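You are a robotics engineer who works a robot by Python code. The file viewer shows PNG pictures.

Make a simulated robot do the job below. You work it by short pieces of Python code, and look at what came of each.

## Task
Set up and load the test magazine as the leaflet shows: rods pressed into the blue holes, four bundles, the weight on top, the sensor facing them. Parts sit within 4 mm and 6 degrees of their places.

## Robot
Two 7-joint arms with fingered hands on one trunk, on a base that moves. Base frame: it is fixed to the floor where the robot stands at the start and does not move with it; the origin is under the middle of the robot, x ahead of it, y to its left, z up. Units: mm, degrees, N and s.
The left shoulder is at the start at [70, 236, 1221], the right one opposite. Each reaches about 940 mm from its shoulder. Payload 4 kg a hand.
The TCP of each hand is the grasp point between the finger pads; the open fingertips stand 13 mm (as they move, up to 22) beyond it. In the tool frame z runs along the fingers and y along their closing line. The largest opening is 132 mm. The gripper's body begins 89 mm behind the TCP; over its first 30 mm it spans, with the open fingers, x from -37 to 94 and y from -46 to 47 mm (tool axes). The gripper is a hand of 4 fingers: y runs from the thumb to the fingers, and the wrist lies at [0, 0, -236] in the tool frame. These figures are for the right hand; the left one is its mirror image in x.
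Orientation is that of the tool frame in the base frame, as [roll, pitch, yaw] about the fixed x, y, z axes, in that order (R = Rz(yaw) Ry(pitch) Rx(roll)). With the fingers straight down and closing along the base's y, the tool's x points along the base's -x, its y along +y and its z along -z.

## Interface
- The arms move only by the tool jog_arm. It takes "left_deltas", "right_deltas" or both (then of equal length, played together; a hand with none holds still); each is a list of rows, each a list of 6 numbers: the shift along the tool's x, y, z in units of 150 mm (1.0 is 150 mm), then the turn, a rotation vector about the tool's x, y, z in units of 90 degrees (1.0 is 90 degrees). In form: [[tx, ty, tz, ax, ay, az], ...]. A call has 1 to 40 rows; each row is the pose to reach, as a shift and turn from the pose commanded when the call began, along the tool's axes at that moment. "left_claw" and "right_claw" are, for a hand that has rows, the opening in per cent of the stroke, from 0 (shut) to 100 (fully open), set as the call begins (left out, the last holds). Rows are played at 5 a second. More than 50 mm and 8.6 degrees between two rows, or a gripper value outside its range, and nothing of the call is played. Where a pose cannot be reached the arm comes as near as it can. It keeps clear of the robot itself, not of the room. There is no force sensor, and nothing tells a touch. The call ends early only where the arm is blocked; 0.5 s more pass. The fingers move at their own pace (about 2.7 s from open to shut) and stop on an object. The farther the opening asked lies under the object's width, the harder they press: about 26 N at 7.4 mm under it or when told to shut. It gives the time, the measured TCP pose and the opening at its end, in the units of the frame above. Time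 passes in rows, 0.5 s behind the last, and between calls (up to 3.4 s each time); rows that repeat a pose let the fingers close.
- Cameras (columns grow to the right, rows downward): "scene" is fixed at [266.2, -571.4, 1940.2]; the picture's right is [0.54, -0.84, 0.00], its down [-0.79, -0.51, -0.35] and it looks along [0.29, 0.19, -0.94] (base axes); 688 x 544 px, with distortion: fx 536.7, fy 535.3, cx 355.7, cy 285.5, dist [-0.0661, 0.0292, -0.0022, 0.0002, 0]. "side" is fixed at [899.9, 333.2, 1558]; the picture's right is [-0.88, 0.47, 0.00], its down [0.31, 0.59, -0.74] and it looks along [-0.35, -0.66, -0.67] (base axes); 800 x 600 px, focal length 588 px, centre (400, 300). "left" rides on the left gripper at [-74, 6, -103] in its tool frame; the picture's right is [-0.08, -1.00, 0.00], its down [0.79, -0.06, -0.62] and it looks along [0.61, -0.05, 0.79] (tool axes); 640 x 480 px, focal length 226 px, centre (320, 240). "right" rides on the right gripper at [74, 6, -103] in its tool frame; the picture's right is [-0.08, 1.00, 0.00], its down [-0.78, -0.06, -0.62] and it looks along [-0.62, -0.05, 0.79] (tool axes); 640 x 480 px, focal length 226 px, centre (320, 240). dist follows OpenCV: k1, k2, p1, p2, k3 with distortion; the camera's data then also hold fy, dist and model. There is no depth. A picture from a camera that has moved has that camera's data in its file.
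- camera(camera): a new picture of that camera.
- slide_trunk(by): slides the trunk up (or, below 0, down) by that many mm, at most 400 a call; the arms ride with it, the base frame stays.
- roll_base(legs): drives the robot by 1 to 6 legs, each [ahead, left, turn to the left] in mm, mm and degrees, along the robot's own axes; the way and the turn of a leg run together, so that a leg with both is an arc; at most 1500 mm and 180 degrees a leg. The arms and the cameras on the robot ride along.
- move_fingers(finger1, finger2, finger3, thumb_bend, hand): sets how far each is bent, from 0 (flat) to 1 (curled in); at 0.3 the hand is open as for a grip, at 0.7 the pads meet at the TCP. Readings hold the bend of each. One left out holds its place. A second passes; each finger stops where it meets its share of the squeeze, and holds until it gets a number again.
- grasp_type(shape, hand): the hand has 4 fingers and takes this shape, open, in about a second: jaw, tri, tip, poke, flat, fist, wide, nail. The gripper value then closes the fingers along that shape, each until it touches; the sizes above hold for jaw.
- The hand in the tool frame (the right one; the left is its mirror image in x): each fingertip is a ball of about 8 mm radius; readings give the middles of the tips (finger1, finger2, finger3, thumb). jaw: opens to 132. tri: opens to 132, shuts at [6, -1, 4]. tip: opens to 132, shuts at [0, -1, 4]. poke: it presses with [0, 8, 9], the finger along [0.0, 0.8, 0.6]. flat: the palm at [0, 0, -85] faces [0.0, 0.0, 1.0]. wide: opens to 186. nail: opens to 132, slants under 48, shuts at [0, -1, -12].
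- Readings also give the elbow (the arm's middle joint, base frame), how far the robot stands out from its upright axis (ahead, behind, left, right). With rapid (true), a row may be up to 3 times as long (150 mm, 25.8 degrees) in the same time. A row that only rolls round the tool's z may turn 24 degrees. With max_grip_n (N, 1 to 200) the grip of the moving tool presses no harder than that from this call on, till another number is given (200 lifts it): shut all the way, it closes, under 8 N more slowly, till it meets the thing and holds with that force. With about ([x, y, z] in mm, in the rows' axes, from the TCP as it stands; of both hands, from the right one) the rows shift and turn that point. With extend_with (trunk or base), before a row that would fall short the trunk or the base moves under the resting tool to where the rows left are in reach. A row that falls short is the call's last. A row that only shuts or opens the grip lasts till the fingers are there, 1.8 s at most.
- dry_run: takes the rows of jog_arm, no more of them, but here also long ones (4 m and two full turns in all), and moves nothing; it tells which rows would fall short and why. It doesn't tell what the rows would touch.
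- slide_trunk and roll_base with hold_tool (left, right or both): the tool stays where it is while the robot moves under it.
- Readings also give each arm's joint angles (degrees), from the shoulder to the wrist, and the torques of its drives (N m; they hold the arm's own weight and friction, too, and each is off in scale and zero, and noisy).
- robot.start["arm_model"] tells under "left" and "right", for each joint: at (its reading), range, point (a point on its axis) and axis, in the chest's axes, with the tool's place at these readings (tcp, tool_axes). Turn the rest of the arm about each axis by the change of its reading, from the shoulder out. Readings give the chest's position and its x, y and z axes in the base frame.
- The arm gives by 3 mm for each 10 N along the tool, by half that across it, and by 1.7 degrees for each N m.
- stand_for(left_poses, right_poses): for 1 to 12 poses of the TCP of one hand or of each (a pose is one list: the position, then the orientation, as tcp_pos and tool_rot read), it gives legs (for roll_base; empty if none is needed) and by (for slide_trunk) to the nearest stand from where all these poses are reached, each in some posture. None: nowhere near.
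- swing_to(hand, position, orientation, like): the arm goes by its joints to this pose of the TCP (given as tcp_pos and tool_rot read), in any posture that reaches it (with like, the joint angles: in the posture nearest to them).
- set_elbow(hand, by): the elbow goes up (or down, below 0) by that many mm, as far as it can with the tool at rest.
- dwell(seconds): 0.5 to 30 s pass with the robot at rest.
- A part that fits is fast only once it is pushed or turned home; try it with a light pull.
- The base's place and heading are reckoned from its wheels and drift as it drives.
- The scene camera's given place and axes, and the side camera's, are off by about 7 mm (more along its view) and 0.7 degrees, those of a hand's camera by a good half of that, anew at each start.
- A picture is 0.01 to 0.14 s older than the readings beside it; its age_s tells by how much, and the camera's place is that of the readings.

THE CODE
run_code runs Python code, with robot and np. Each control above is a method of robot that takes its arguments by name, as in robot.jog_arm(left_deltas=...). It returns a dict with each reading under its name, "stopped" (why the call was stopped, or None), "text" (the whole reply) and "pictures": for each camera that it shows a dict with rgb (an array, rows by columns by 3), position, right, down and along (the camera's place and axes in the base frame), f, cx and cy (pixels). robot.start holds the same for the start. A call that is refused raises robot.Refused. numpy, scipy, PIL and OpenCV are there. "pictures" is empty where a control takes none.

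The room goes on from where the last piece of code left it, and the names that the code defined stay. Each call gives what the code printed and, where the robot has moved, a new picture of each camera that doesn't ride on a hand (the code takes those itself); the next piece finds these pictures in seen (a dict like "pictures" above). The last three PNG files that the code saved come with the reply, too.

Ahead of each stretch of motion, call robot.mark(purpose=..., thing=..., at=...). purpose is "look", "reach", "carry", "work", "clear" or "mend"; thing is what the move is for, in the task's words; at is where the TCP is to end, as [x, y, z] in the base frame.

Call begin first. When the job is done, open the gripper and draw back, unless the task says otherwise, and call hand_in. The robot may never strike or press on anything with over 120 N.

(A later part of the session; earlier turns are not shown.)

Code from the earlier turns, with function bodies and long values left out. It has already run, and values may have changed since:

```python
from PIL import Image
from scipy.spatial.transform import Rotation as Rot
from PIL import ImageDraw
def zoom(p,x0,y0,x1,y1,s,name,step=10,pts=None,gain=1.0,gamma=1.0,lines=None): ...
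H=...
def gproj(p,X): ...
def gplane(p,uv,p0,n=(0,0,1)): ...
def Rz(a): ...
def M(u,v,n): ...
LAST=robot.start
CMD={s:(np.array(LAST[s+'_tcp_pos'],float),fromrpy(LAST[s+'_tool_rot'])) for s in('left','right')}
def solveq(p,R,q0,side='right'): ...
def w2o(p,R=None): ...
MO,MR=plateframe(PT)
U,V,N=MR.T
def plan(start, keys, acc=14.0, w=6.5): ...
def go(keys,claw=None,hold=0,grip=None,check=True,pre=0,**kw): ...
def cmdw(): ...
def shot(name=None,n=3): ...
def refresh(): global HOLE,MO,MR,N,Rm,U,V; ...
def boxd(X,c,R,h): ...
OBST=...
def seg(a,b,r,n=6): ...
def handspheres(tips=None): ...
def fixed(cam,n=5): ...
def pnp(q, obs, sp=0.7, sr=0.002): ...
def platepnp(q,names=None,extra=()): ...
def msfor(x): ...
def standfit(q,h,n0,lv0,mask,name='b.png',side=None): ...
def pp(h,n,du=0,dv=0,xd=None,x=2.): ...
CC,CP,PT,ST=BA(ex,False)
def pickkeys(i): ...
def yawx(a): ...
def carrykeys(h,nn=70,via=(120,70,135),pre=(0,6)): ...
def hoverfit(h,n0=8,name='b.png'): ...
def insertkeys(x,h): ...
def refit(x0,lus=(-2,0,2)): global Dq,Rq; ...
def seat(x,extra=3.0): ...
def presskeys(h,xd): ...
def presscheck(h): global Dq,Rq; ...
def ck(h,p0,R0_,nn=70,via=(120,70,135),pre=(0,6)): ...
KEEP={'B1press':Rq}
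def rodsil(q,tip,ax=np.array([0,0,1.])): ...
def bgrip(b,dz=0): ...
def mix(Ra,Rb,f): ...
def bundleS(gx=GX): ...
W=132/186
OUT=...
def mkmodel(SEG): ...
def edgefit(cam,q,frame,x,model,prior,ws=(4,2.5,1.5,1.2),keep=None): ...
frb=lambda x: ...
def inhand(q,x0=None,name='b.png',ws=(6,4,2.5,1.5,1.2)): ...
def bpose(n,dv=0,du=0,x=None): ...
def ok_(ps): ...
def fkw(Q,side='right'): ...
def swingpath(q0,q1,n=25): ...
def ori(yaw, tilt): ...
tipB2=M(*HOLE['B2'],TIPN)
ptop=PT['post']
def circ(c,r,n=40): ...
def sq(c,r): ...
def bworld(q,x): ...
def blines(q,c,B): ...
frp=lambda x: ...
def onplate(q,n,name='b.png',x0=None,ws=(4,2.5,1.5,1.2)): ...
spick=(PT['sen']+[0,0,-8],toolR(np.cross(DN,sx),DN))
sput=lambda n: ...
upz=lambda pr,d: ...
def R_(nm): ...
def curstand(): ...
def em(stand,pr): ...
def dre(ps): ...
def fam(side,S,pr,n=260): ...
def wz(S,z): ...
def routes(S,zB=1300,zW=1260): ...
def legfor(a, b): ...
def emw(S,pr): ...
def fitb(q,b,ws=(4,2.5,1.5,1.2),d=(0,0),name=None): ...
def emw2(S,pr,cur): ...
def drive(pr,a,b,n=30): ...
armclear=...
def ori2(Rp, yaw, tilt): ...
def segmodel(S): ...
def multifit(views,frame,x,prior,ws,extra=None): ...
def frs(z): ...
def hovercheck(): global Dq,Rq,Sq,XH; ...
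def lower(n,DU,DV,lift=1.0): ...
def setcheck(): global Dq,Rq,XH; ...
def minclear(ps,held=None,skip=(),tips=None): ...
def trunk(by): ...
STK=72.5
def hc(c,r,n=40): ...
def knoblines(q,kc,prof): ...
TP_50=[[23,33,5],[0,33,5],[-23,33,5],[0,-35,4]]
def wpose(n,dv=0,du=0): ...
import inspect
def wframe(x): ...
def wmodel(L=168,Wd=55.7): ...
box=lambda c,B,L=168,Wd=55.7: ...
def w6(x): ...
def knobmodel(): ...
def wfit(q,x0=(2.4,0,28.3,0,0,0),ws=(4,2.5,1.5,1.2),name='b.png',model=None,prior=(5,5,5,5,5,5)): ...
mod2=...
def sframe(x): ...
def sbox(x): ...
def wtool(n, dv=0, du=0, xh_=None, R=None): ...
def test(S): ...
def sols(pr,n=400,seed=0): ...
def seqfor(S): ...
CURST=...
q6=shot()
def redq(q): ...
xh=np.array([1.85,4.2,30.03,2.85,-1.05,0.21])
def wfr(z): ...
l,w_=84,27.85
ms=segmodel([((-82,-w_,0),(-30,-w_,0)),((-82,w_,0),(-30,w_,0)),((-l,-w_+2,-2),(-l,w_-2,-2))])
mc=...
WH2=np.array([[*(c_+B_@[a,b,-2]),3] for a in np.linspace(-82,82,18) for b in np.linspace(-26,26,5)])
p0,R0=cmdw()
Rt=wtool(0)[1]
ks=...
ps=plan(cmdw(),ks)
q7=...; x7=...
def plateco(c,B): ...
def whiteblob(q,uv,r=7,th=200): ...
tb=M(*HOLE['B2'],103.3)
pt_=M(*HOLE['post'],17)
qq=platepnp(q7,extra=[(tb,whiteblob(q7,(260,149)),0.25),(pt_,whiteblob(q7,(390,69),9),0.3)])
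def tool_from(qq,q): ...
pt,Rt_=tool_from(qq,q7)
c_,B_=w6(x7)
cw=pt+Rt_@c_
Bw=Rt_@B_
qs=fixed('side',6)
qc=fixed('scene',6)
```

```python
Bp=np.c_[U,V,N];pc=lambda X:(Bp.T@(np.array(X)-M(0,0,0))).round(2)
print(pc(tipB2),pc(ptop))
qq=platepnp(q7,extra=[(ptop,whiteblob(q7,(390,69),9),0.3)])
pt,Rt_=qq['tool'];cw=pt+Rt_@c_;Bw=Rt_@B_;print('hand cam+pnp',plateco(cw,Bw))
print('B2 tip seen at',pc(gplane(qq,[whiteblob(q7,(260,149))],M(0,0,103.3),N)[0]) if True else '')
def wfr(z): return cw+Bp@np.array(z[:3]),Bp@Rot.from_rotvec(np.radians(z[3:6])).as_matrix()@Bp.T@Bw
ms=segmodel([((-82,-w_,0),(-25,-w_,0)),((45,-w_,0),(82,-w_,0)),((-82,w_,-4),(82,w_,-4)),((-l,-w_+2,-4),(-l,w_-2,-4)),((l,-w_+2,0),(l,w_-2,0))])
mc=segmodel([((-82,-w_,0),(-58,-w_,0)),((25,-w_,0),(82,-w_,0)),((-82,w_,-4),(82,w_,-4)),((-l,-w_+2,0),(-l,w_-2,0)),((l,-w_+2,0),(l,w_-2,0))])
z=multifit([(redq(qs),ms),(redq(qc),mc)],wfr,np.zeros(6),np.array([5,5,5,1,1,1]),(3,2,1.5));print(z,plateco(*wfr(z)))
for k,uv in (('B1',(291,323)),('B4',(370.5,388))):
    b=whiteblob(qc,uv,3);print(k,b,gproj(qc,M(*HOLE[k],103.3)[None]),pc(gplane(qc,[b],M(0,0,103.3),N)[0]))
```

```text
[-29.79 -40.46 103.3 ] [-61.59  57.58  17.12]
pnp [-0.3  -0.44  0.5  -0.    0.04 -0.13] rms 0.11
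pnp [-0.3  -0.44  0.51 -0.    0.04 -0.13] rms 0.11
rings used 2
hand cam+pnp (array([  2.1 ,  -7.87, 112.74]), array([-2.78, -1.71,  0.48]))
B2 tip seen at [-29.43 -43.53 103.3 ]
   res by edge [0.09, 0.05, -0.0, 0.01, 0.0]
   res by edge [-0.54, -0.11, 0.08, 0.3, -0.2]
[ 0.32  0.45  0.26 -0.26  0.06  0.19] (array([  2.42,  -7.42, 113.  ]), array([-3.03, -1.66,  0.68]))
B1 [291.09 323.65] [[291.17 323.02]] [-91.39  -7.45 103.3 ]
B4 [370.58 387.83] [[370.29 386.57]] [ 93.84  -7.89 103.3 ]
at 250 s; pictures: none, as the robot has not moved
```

```python
cw,Bw=wfr(z*0.5)
pc0,Rc0=cmdw()
def wcmd(u,v,ntop):
    D=Bp@Bw.T;return M(u,v,ntop)+D@(pc0-cw),D@Rc0
ks=[wcmd(0.7,-6.3,106)+(6,3),wcmd(0.7,-6.3,84)+(9,3),wcmd(0.6,-7.2,76.2)+(4,)]
r=go(ks,hold=1)
q8=shot('a.png');x8,qt=wfit(redq(q8),x0=x7,ws=(4,2.5,1.5),model=mod2);print(x8)
c_,B_=w6(x8);print('kin',plateco(q8['tool'][0]+q8['tool'][1]@c_,q8['tool'][1]@B_))
uvp=gproj(q8,ptop[None])[0];qq=platepnp(q8,extra=[(ptop,whiteblob(q8,uvp,11),0.3)] if uvp[1]>12 else [])
print('pnp',plateco(qq['tool'][0]+qq['tool'][1]@c_,qq['tool'][1]@B_))
```

```text
rows 7
t 252.0 stopped None tcp [411.2, -406.0, 998.3] [134.1, -2.2, 85.3] gap 5.9 q [42.6, 4.6, 115.8, 109.5, 14.1, -107.8, -117.5]
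   tips [[23.0, -9.8, -0.3], [-0.6, 22.4, 5.7], [-23.2, -5.7, 1.1], [-0.3, -15.3, 2.7]] tau [7.51, 8.05, -8.81, 6.81, -0.22, -0.81, 0.04] base [52.9, 164.2, 9.4] chest [56.5, 164.6, 1455.9]
   off [-1.1 -0.9 -1.7] [-0.1 -0.1  0.1]
tool-cmd (tool axes) [-1.8  -2.45  1.02] [-0.11  0.1   0.03]
   res by edge [0.03, 0.04, 0.02, -0.01, -0.09]
[ 1.45  2.24 31.    6.12 -2.87 -0.41]
kin (array([ 0.59, -8.89, 76.  ]), array([-0.25, -0.06, -0.  ]))
pnp [ 2.47  1.97 -4.44 -0.01  0.02  0.15] rms 0.16
pnp [ 2.47  1.96 -4.42 -0.01  0.02  0.15] rms 0.16
rings used 2
pnp (array([-0.08, -6.74, 81.01]), array([-0.15, -0.07, -0.11]))
at 252 s; pictures: scene, side, a.png, b.png
```

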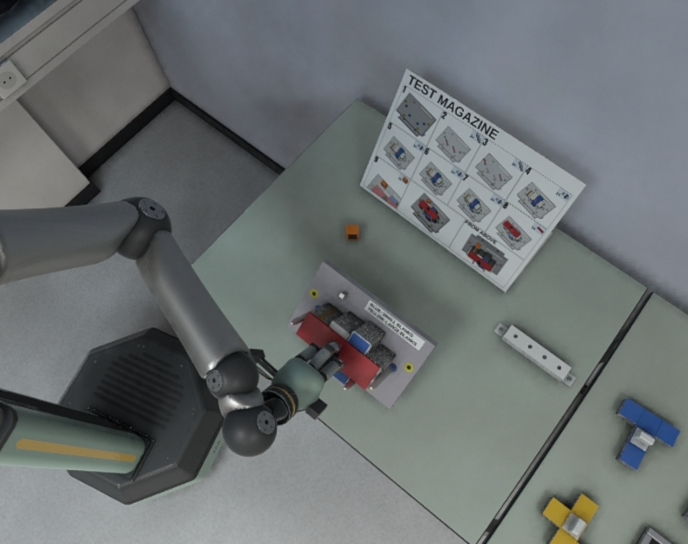

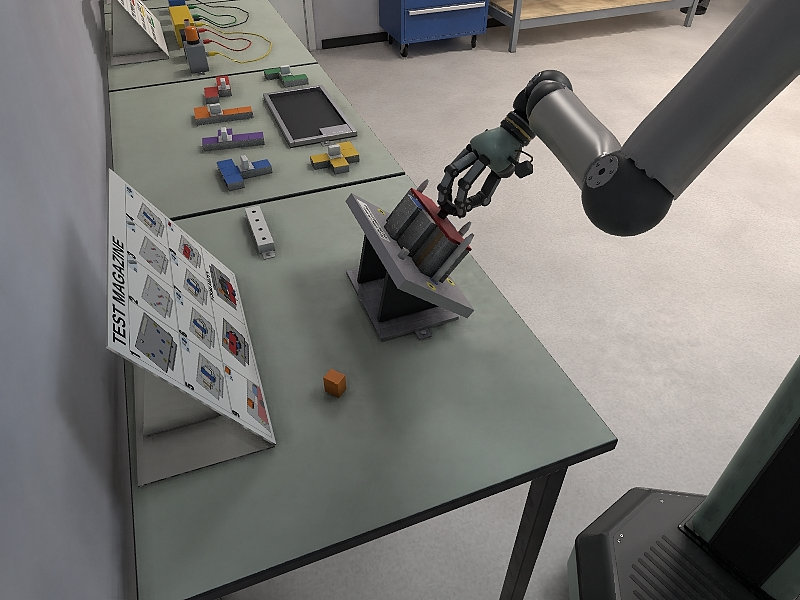

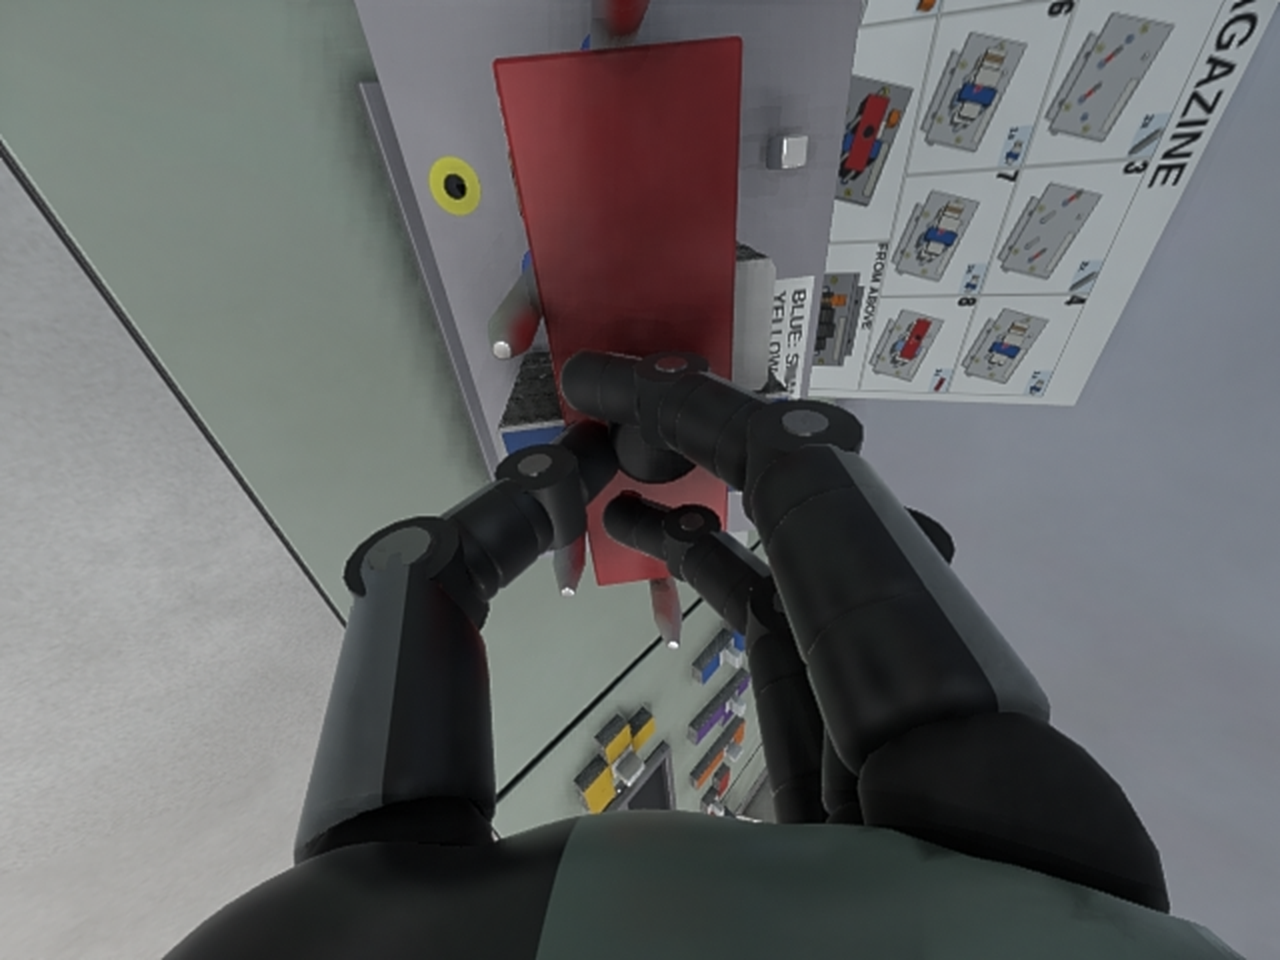

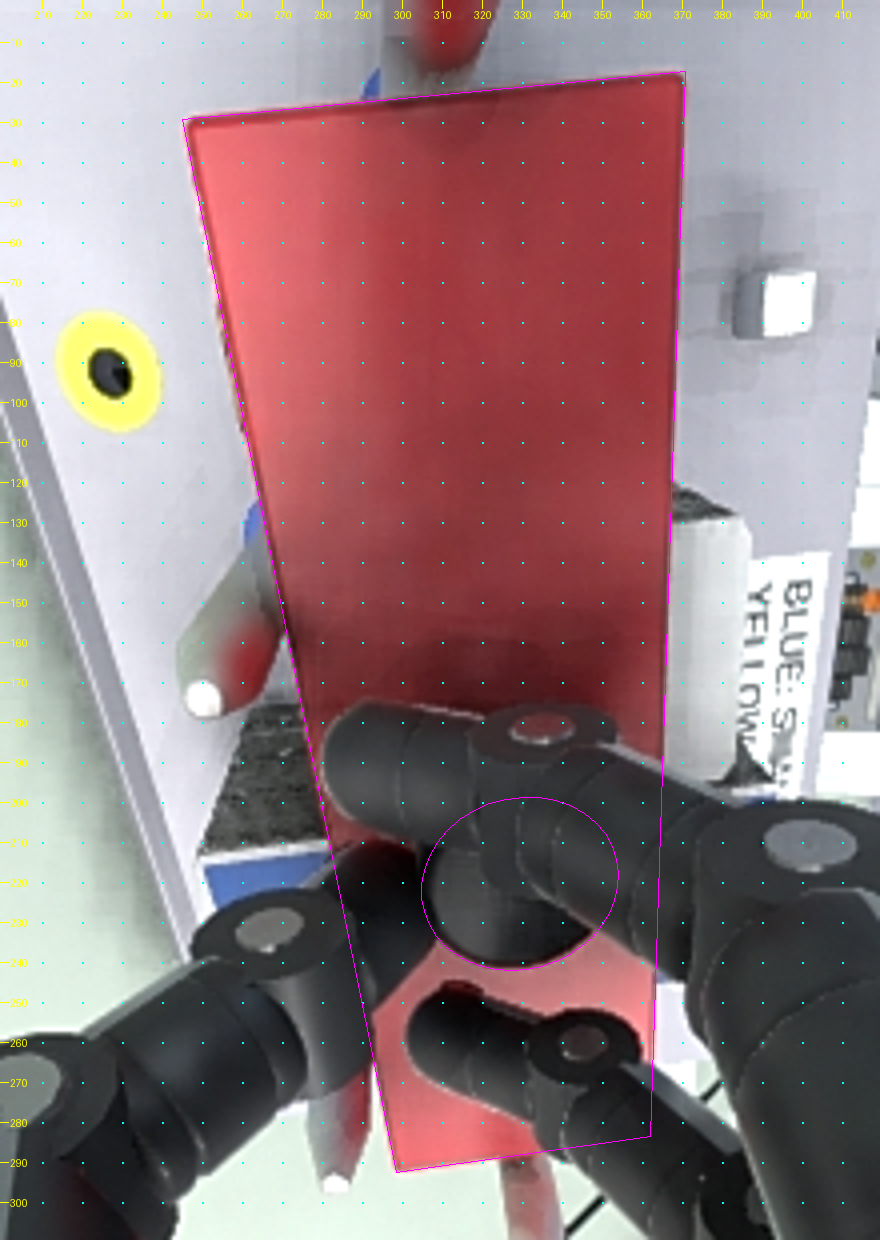

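```python
qs=fixed('side',6);qc=fixed('scene',6)
cw=q8['tool'][0]+q8['tool'][1]@c_;Bw=q8['tool'][1]@B_
zoom(qs,395,170,485,265,11,'a.png',gain=1.8,lines=[gproj(qs,box(cw,Bw)),gproj(qs,box(cw-4*Bw[:,2],Bw))])
zoom(qs,395,170,485,265,11,'b.png',gain=1.8)
sqp=np.array([M(HOLE['post'][0]+a*5,HOLE['post'][1]+b*5,17.1) for a,b in((-1,-1),(1,-1),(1,1),(-1,1),(-1,-1))])
zoom(q8,370,55,415,100,20,'c.png',gain=1.0,step=5,lines=[gproj(q8,sqp),gproj(q8,sqp-17.1*N)],pts=[whiteblob(q8,uvp,11)])
ms=segmodel([((-82,-w_,0),(-45,-w_,0)),((-82,w_,-4),(82,w_,-4)),((-l,-w_+2,-4),(-l,-10,-4)),((-l,10,-4),(-l,w_-2,-4)),((l,-w_+2,0),(l,w_-2,0))])
mc=segmodel([((-82,-w_,0),(-65,-w_,0)),((25,-w_,0),(82,-w_,0)),((-82,w_,-4),(82,w_,-4)),((-l,-w_+2,0),(-l,w_-2,0)),((l,-w_+2,0),(l,w_-2,0))])
z=multifit([(redq(qs),ms),(redq(qc),mc)],wfr,np.zeros(6),np.array([5,5,5,1,1,1]),(3,2,1.5));print(z,plateco(*wfr(z)))
```

```text
res by edge [0.1, -0.0, 0.1, -0.01, 0.03]
   res by edge [-0.59, 0.26, 0.01, 0.44, -0.17]
[-0.95  0.95  0.81 -0.34 -0.19  0.08] (array([-0.35, -7.94, 76.81]), array([-0.59, -0.25,  0.08]))
at 252 s; pictures: a.png, b.png, c.png
```

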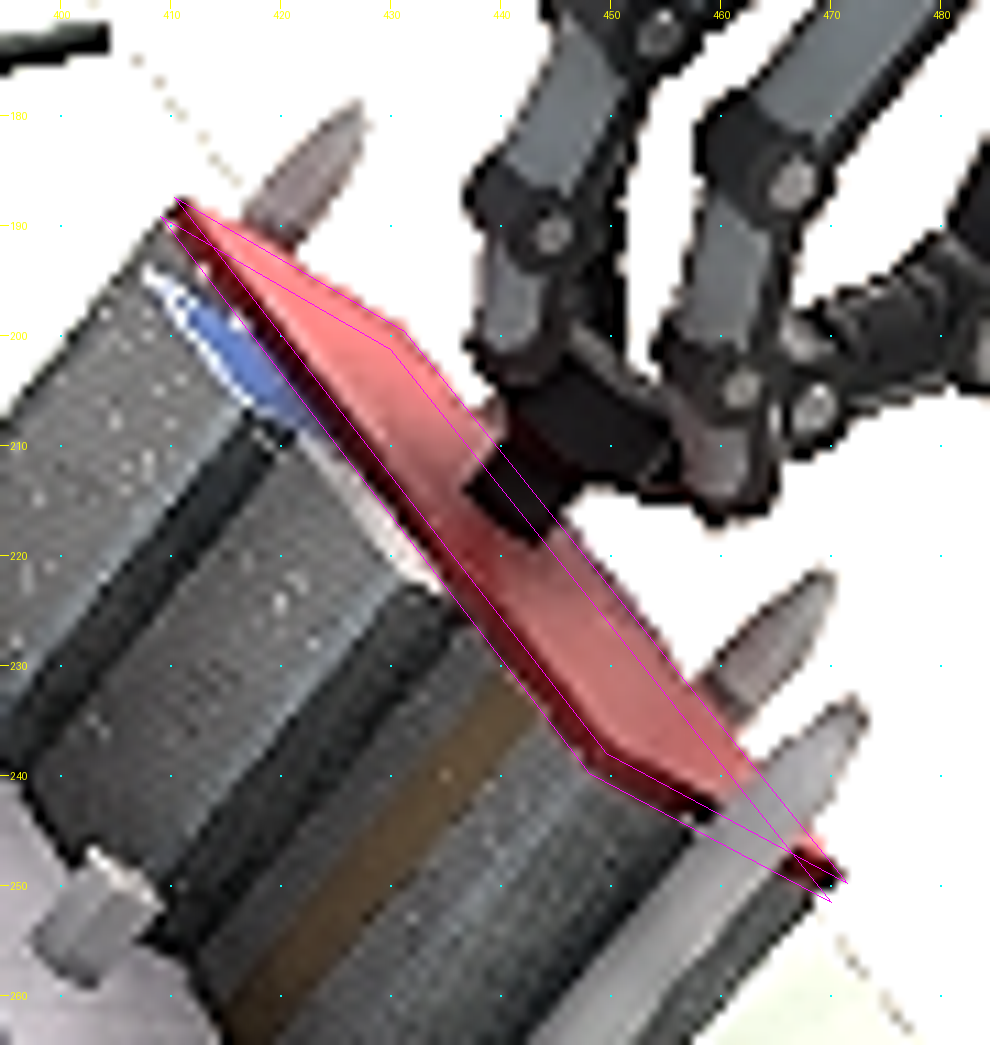

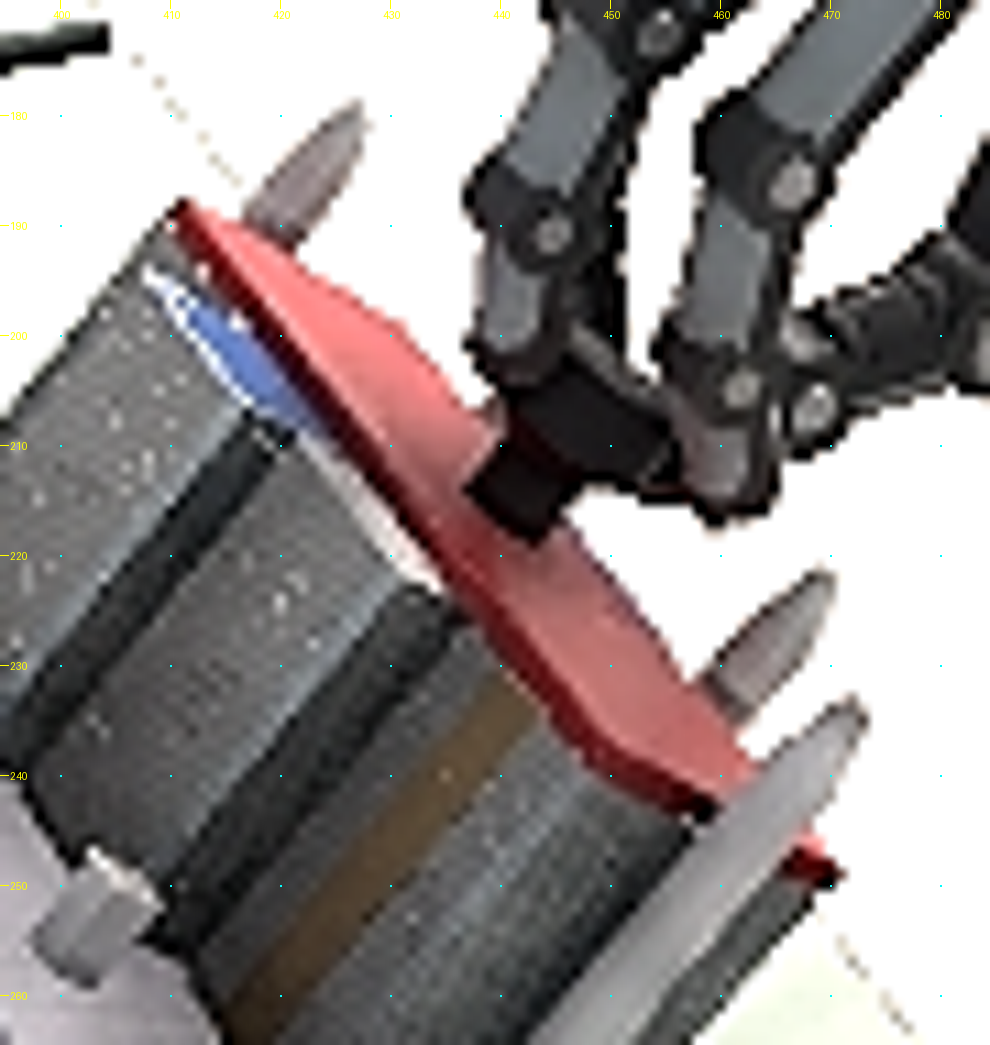

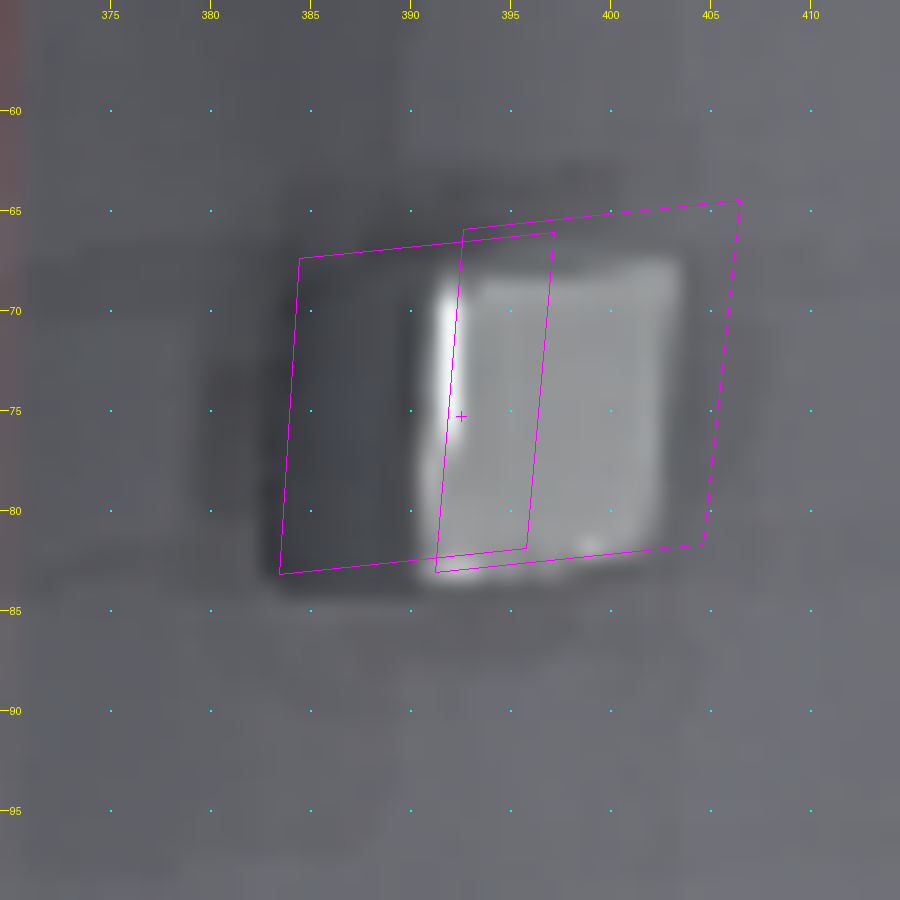

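```python
robot.mark(purpose='clear',thing='weight',at=[float(x) for x in (cmdw()[0]+40*N).round(1)])
p0,R0=cmdw()
r=go([(p0-0.6*N,R0,3)],claw=50*W,hold=4)
q9=shot('a.png');x9,qt=wfit(redq(q9),x0=x8,ws=(4,2.5,1.5),model=mod2);print(x9)
c_,B_=w6(x9);print('kin',plateco(q9['tool'][0]+q9['tool'][1]@c_,q9['tool'][1]@B_))
```

```text
rows 5
t 254.5 stopped None tcp [412.1, -405.8, 997.1] [134.2, -2.4, 85.2] gap 50.0 q [42.7, 4.5, 115.7, 109.4, 14.1, -107.5, -117.4]
   tips [[23.2, 32.1, 6.2], [-0.3, 34.1, 5.6], [-23.5, 31.8, 4.3], [0.2, -35.1, 3.3]] tau [6.74, 8.01, -8.38, 6.4, -0.3, -0.32, 0.1] base [52.9, 164.2, 9.4] chest [57.1, 164.1, 1456.7]
   off [-0.6 -0.6 -2.4] [ 0.1 -0.1 -0. ]
tool-cmd (tool axes) [-0.41 -1.91  1.5 ] [-0.03  0.08 -0.01]
   res by edge [0.02, -0.01, -0.0, -0.0, -0.06]
[ 1.15  0.13 29.    5.87 -2.92 -0.67]
kin (array([ -0.43, -10.65,  76.8 ]), array([-0.06, -0.14,  0.28]))
at 255 s; pictures: scene, side, a.png, b.png
```

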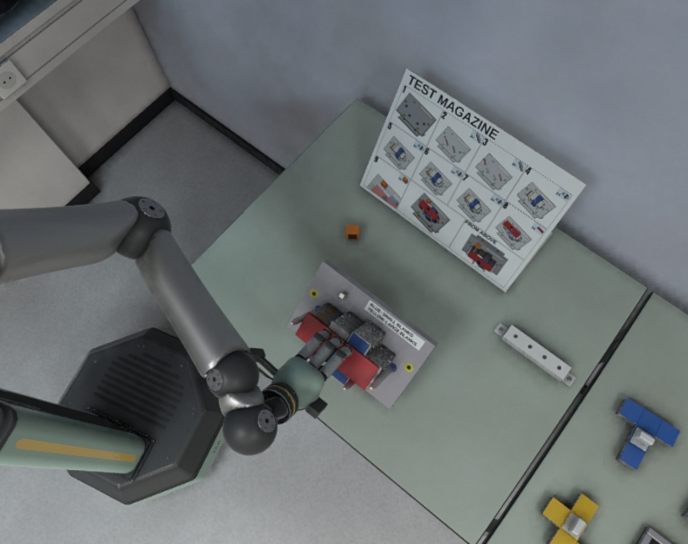

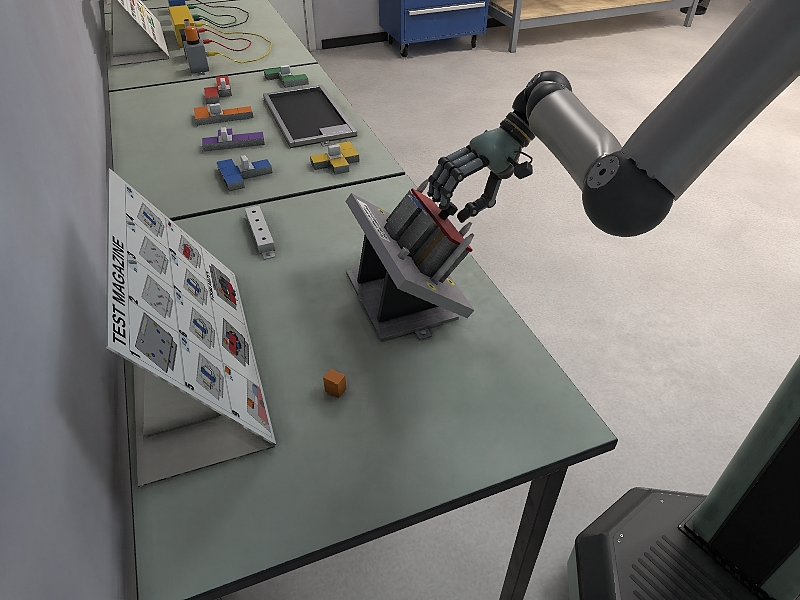

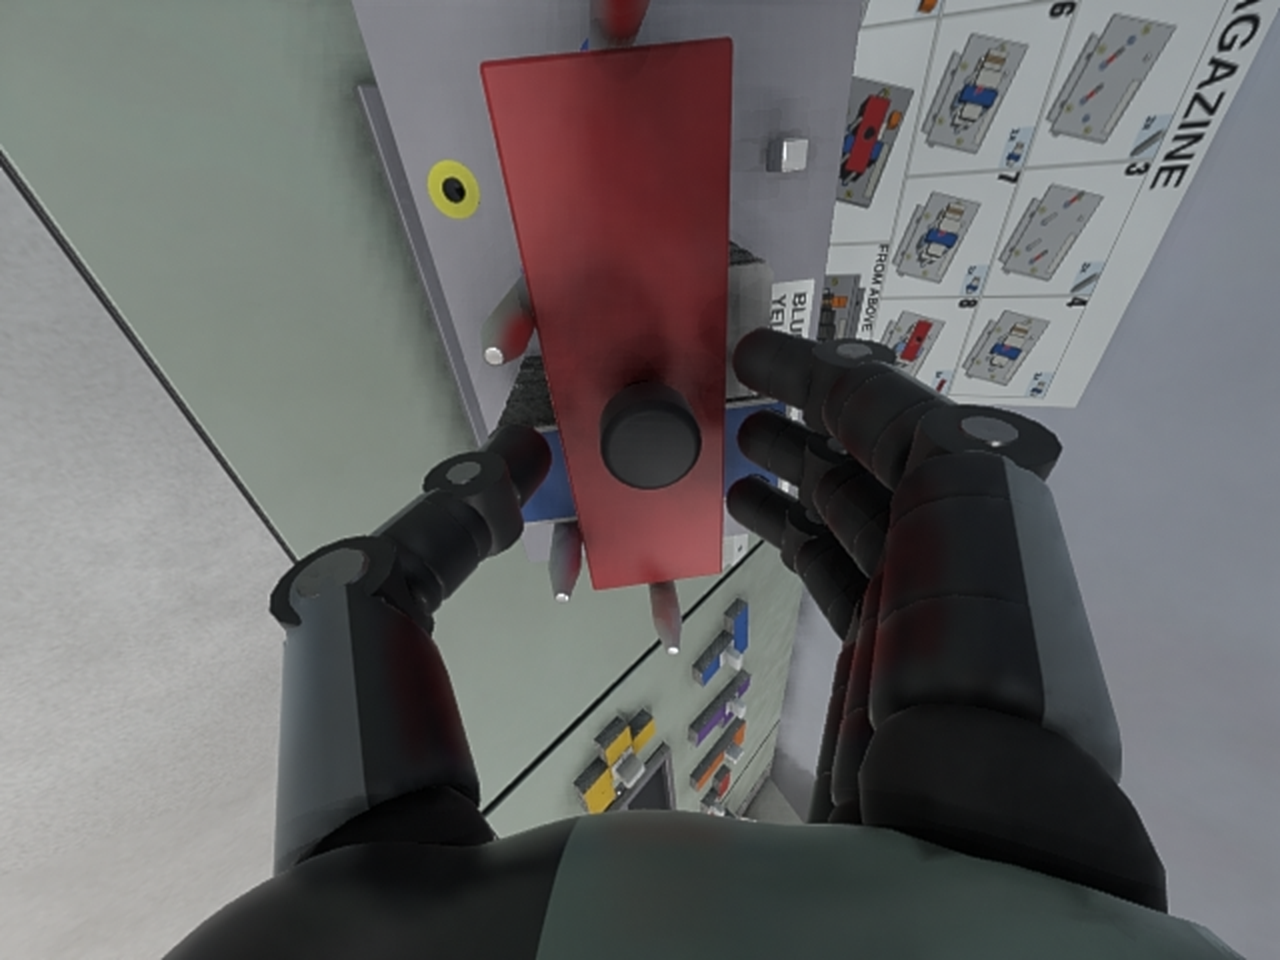

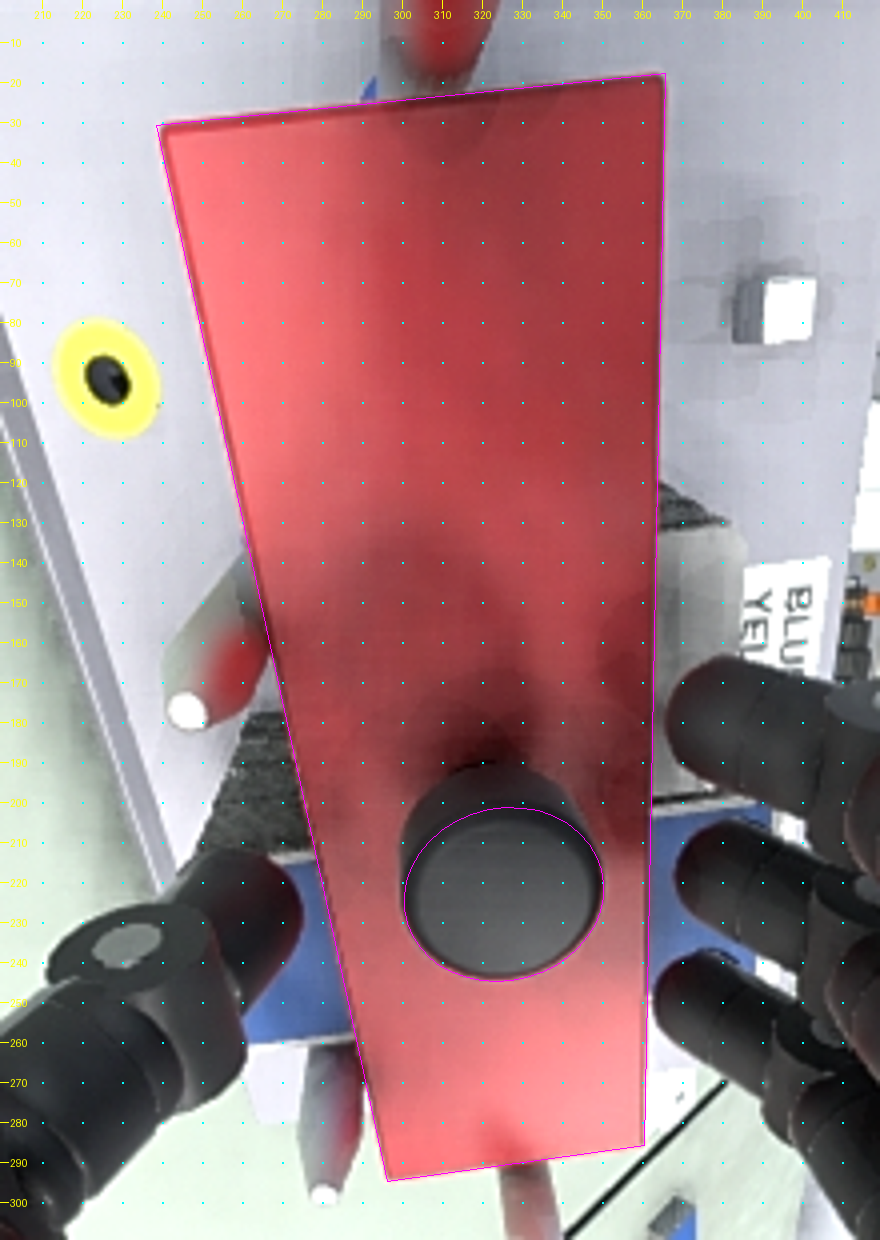

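```python
KEEP['whov2']=q7;KEEP['wdown']=q8;KEEP['wfree']=q9
q9=shot(n=8);qs=fixed('side',10);qc=fixed('scene',10)
def postfit(q,name=None):
    a=4.5;m=segmodel([((-a+1,-a,0),(a-1,-a,0)),((-a+1,a,0),(a-1,a,0)),((a,-a+1,0),(a,a-1,0)),((-a,-a+1,0),(-a,a-1,0))])
    x=multifit([(q,m)],lambda z:(ptop+Bp@np.array([z[0],z[1],0]),Bp),[0,0],np.array([5,5]),(2.5,1.5,1.2))
    return gproj(q,(ptop+Bp@np.array([x[0],x[1],0]))[None])[0]
for nm,q in (('before',q7),('down',q8),('free',q9)):
    uv=postfit(q);qq=platepnp(q,extra=[(ptop,uv,0.3)]);print(nm,uv)
    for k in('B2','B3','B4'):
        g=gproj(qq,M(HOLE[k][0],HOLE[k][1]-(2.5 if k!='B4' else 0),103.3)[None])[0]
        if nm=='before' and k!='B2': continue
        b=whiteblob(q,g,8);b=whiteblob(q,b,7);print('   ',k,b.round(1),pc(gplane(qq,[b],M(0,0,103.3),N)[0])[:2]-HOLE[k])
    x,_=wfit(redq(q),x0={'before':x7,'down':x8,'free':x9}[nm],ws=(2.5,1.5),model=mod2,name=None);c_,B_=w6(x);print('   weight',plateco(qq['tool'][0]+qq['tool'][1]@c_,qq['tool'][1]@B_))
ln=lambda k:np.array([M(*HOLE[k],0),M(*HOLE[k],103.3)])
zoom(qs,395,170,485,295,9,'a.png',gain=1.5,lines=[gproj(qs,ln(k)) for k in('B1','B2','B3','B4')])
zoom(qc,280,295,400,410,9,'b.png',gain=1.5,lines=[gproj(qc,ln(k)) for k in('B1','B2','B3','B4')])
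zoom(qq,220,120,370,340,5,'c.png',gain=1.5,lines=[gproj(qq,ln(k)) for k in('B2','B3','B4')])
```

```text
tool-cmd (tool axes) [-0.41 -1.91  1.5 ] [-0.03  0.08 -0.01]
   res by edge [-0.21, 0.19, -0.19, 0.16]
pnp [-0.34 -0.43  0.56 -0.    0.02 -0.09] rms 0.1
pnp [-0.34 -0.43  0.57 -0.    0.02 -0.09] rms 0.1
rings used 2
before [390.28  69.05]
    B2 [260.1 149.5] [ 0.37 -3.11]
   res by edge [0.02, 0.09, 0.01, 0.01, -0.09]
   weight (array([  2.15,  -7.94, 112.69]), array([-2.8 , -1.71,  0.44]))
   res by edge [-0.29, 0.21, -0.26, 0.35]
pnp [ 0.93 -0.52 -0.52  0.06  0.1  -0.01] rms 0.04
pnp [ 0.92 -0.52 -0.52  0.06  0.1  -0.01] rms 0.04
rings used 2
down [396.74  75.78]
    B2 [249.8 172.7] [-0.79 -2.98]
    B3 [283.4 295.4] [ 1.29 -2.23]
    B4 [336.3 322. ] [ 1.46 -1.14]
   res by edge [0.02, 0.03, 0.03, 0.0, -0.11]
   weight (array([-0.17, -7.66, 76.17]), array([-0.24,  0.01,  0.06]))
   res by edge [-0.13, 0.12, -0.18, 0.17]
pnp [ 0.95 -0.61  0.03  0.04  0.07  0.03] rms 0.02
pnp [ 0.96 -0.61  0.04  0.04  0.07  0.03] rms 0.02
rings used 2
free [396.8   77.54]
    B2 [246.1 176.6] [-0.72 -4.17]
    B3 [280.7 297.9] [ 0.77 -3.58]
    B4 [336.3 324.8] [ 1.95 -0.88]
   res by edge [0.01, 0.0, 0.03, -0.0, -0.03]
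   weight (array([-0.9 , -9.41, 76.5 ]), array([ 0.02, -0.11,  0.3 ]))
at 255 s; pictures: a.png, b.png, c.png
```

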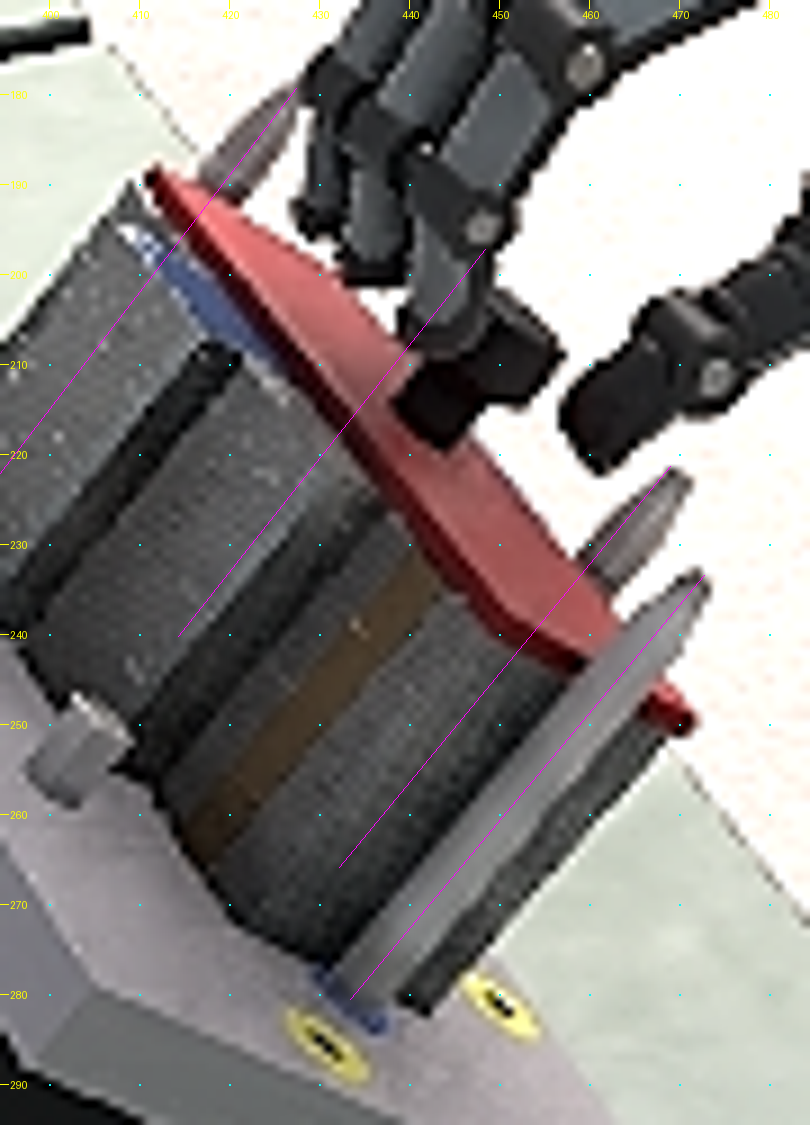

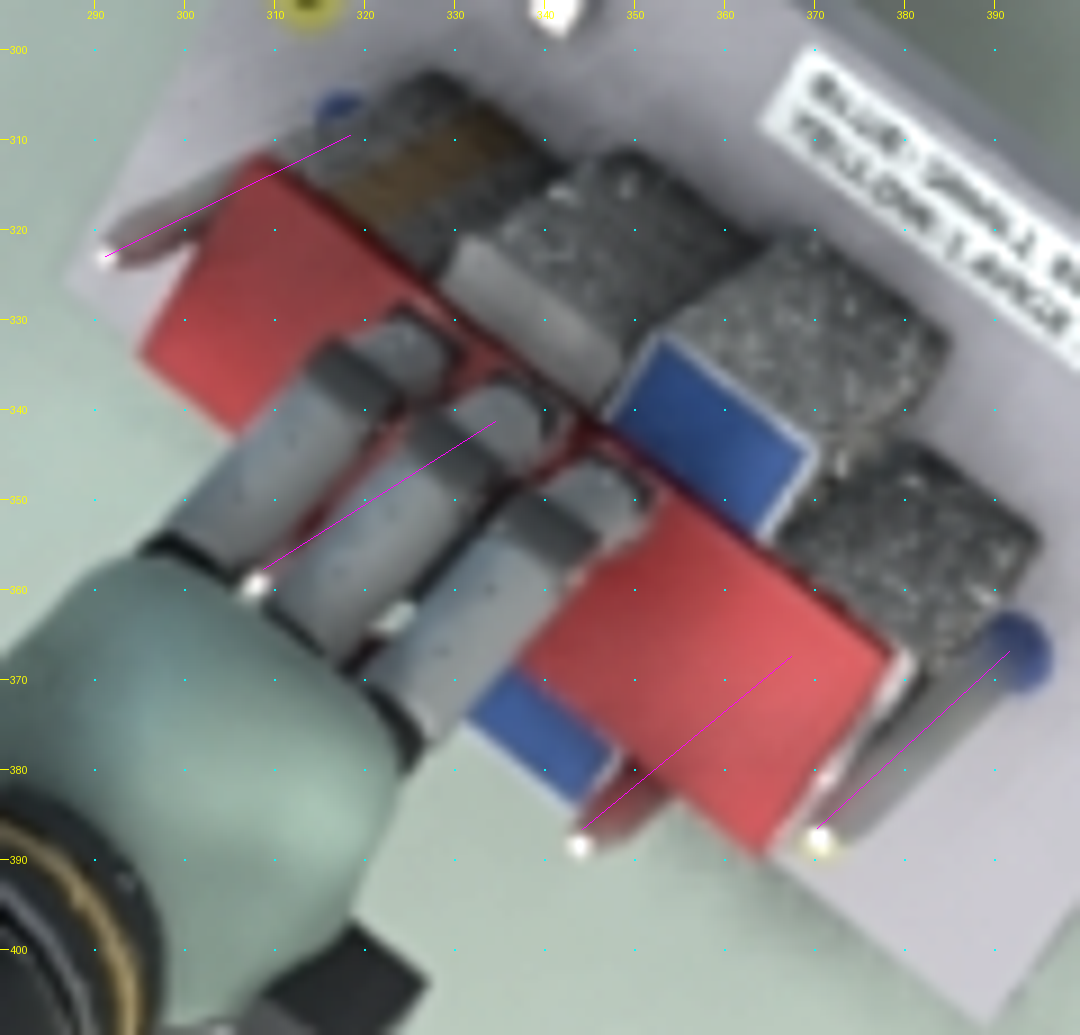

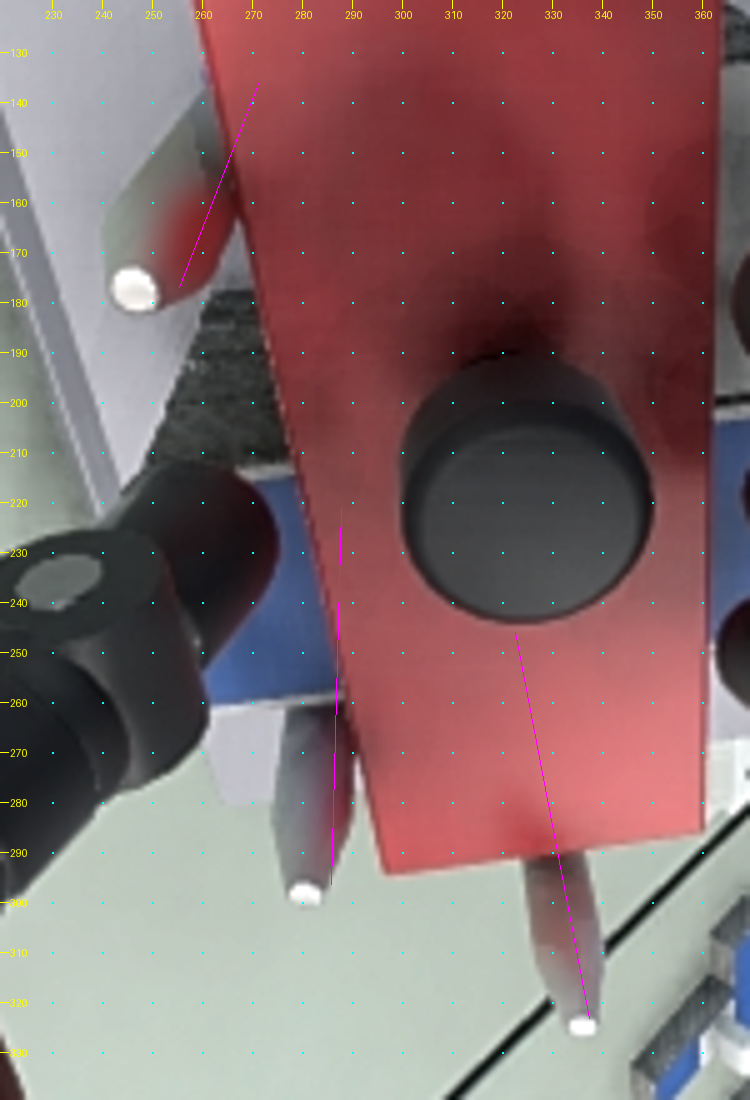

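```python
print(OUT.round(1)[::max(1,len(OUT)//60)].tolist())
im=Image.new('RGB',(1200,800),'white');d=ImageDraw.Draw(im);f=lambda u,v:(600+u*4,450-v*4)
o=OUT+[25.2,-6.5]
d.line([f(*p) for p in o]+[f(*o[0])],fill='black')
for k,h in HOLE.items(): d.ellipse([f(h[0]-6,h[1]+6),f(h[0]+6,h[1]-6)],outline='blue')
h=HOLE['post'];d.rectangle([f(h[0]-14,h[1]+10),f(h[0]+14,h[1]-10)],outline='orange')
d.rectangle([f(-85,18.5),f(83,-37.3)],outline='red')
for t in handspheres([[23,-10,0],[0,21,5],[-23,-8,1],[0,-22,4]]):
    P=pc(sput(0)[0]+sput(0)[1]@t[:3])
    if P[2]<76+t[3]: d.ellipse([f(P[0]-t[3],P[1]+t[3]),f(P[0]+t[3],P[1]-t[3])],outline='green')
im.save('a.png')
```

```text
[[-110.5, -27.9], [-21.3, -27.9], [-21.3, -51.8], [21.3, -51.8], [21.3, -27.9], [60.3, -27.9], [60.3, 27.9], [21.3, 27.9], [21.3, 51.8], [-21.3, 51.8], [-21.3, 41.8], [-64.5, 41.8], [-64.5, 27.9], [-110.5, 27.9], [-110.5, -27.9]]
at 255 s; pictures: a.png
```

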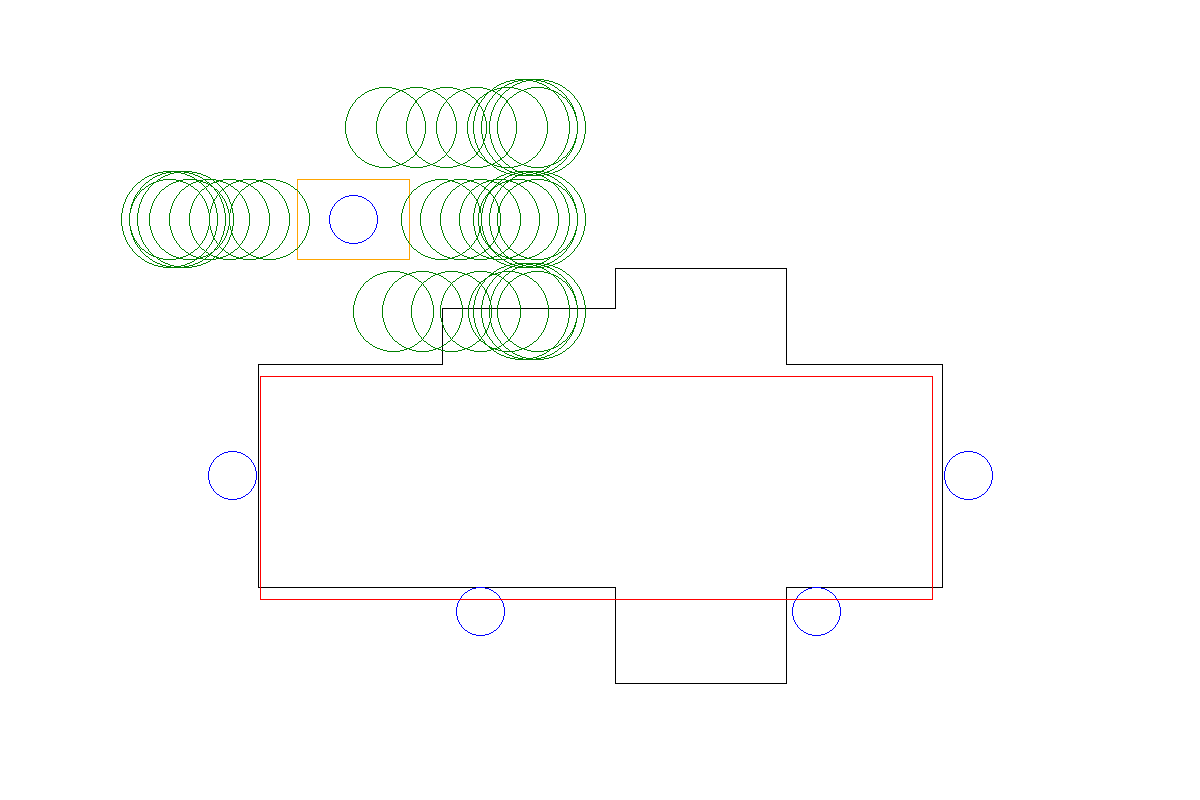

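```python
ST[CURST][:2]+=(qq['tool'][0]-q9['tool'][0])[:2]*0.8
def handspheres(tips=None):
    tips=np.array(LAST['right_fingertips'] if tips is None else tips,float);s=[]
    for i,t_ in enumerate(tips):
        sgn=-1 if i==3 else 1;kn=np.array([t_[0],sgn*max(40,sgn*t_[1]*.55+38),-42])
        s+=seg(t_,kn,10)+seg(kn,[t_[0],sgn*36,-92],12)
    s+=seg([0,0,-128],[0,0,-236],44)+seg([76,6,-104],[45,3,-125],18,3)
    return np.array(s)
OBST['stack']=lambda X:np.minimum.reduce([boxd(X,M(0,-7,0),MR,np.array([85.5,28.5,STK])),boxd(X,M(25.2,-7,0),MR,np.array([21.3,52.3,STK])),boxd(X,M(-18,14,0),MR,np.array([21.6,21.3,STK]))])
OBST['weight']=lambda X:np.minimum(boxd(X,M(-1,-9.4,74.5),MR,np.array([84,28,2])),boxd(X,M(-1,-9.4,92),MR,np.array([14,14,15])))
p0,R0=cmdw();sh=(spick[0]+[0,0,62],spick[1])
def qpath(ps,q=None,pr=True):
    q=LAST['right_joint angles'] if q is None else q;Q=[];out=[]
    for x in ps:
        q,e,m,cl=solveq(*w2o(*x),q);Q.append(q);out.append((round(float(e)),round(float(m)),round(float(cl))))
    if pr: print('   q end',q.round(0),'worst err/margin/cl',max(o[0] for o in out),min(o[1] for o in out),min(o[2] for o in out));armclear(np.array(Q))
    return Q
for f1_,via in ((.3,M(-35,105,150)),(.4,M(-45,115,140)),(.25,M(-30,100,140))):
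    ks=[(p0+42*N,R0,18,22),(via,mix(R0,sh[1],f1_),34,70),(sh[0]+[-18,-8,60],mix(R0,sh[1],.88),34,40),sh+(22,)]
    ps=plan(cmdw(),ks);print(len(ps),minclear(ps[3:],tips=TP_50),ok_(ps+[spick]));Q=qpath(ps+[spick])
```

```text
24 [('hand:weight', 25.5), ('hand:plate', 36.4), ('hand:sensor', 39.1)] right hand would fall short: row 4, 5, 6, 7, 8, 9, 10, 11, 12 (row 4: joint 6 at its end (1 is at the shoulder); short by 12.0 mm and 4.0 degrees; another posture of the 
   q end [  36.   21.   21.   33.  -13.  -73. -130.] worst err/margin/cl 59 1 58
arm {'plate': 80}
24 [('hand:weight', 22.6), ('hand:rB2', 37.4), ('hand:sensor', 39.1)] right hand would fall short: row 4, 5, 6, 7, 8, 9, 10, 11, 12, 13, 14 (row 4: joint 6 at its end (1 is at the shoulder); short by 8.0 mm and 3.0 degrees; another posture 
   q end [  36.   19.   23.   34.   -4.  -74. -139.] worst err/margin/cl 69 1 55
arm {'plate': 81}
24 [('hand:weight', 22.1), ('hand:plate', 30.9), ('hand:sensor', 39.1)] right hand would fall short: row 4, 5, 6, 7, 8, 9, 10 (row 4: joint 6 at its end (1 is at the shoulder); short by 7.0 mm and 2.0 degrees; another posture of the arm reach
   q end [  36.   21.   21.   33.  -13.  -73. -130.] worst err/margin/cl 37 1 70
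arm {'plate': 79}
at 255 s; pictures: scene, side
```

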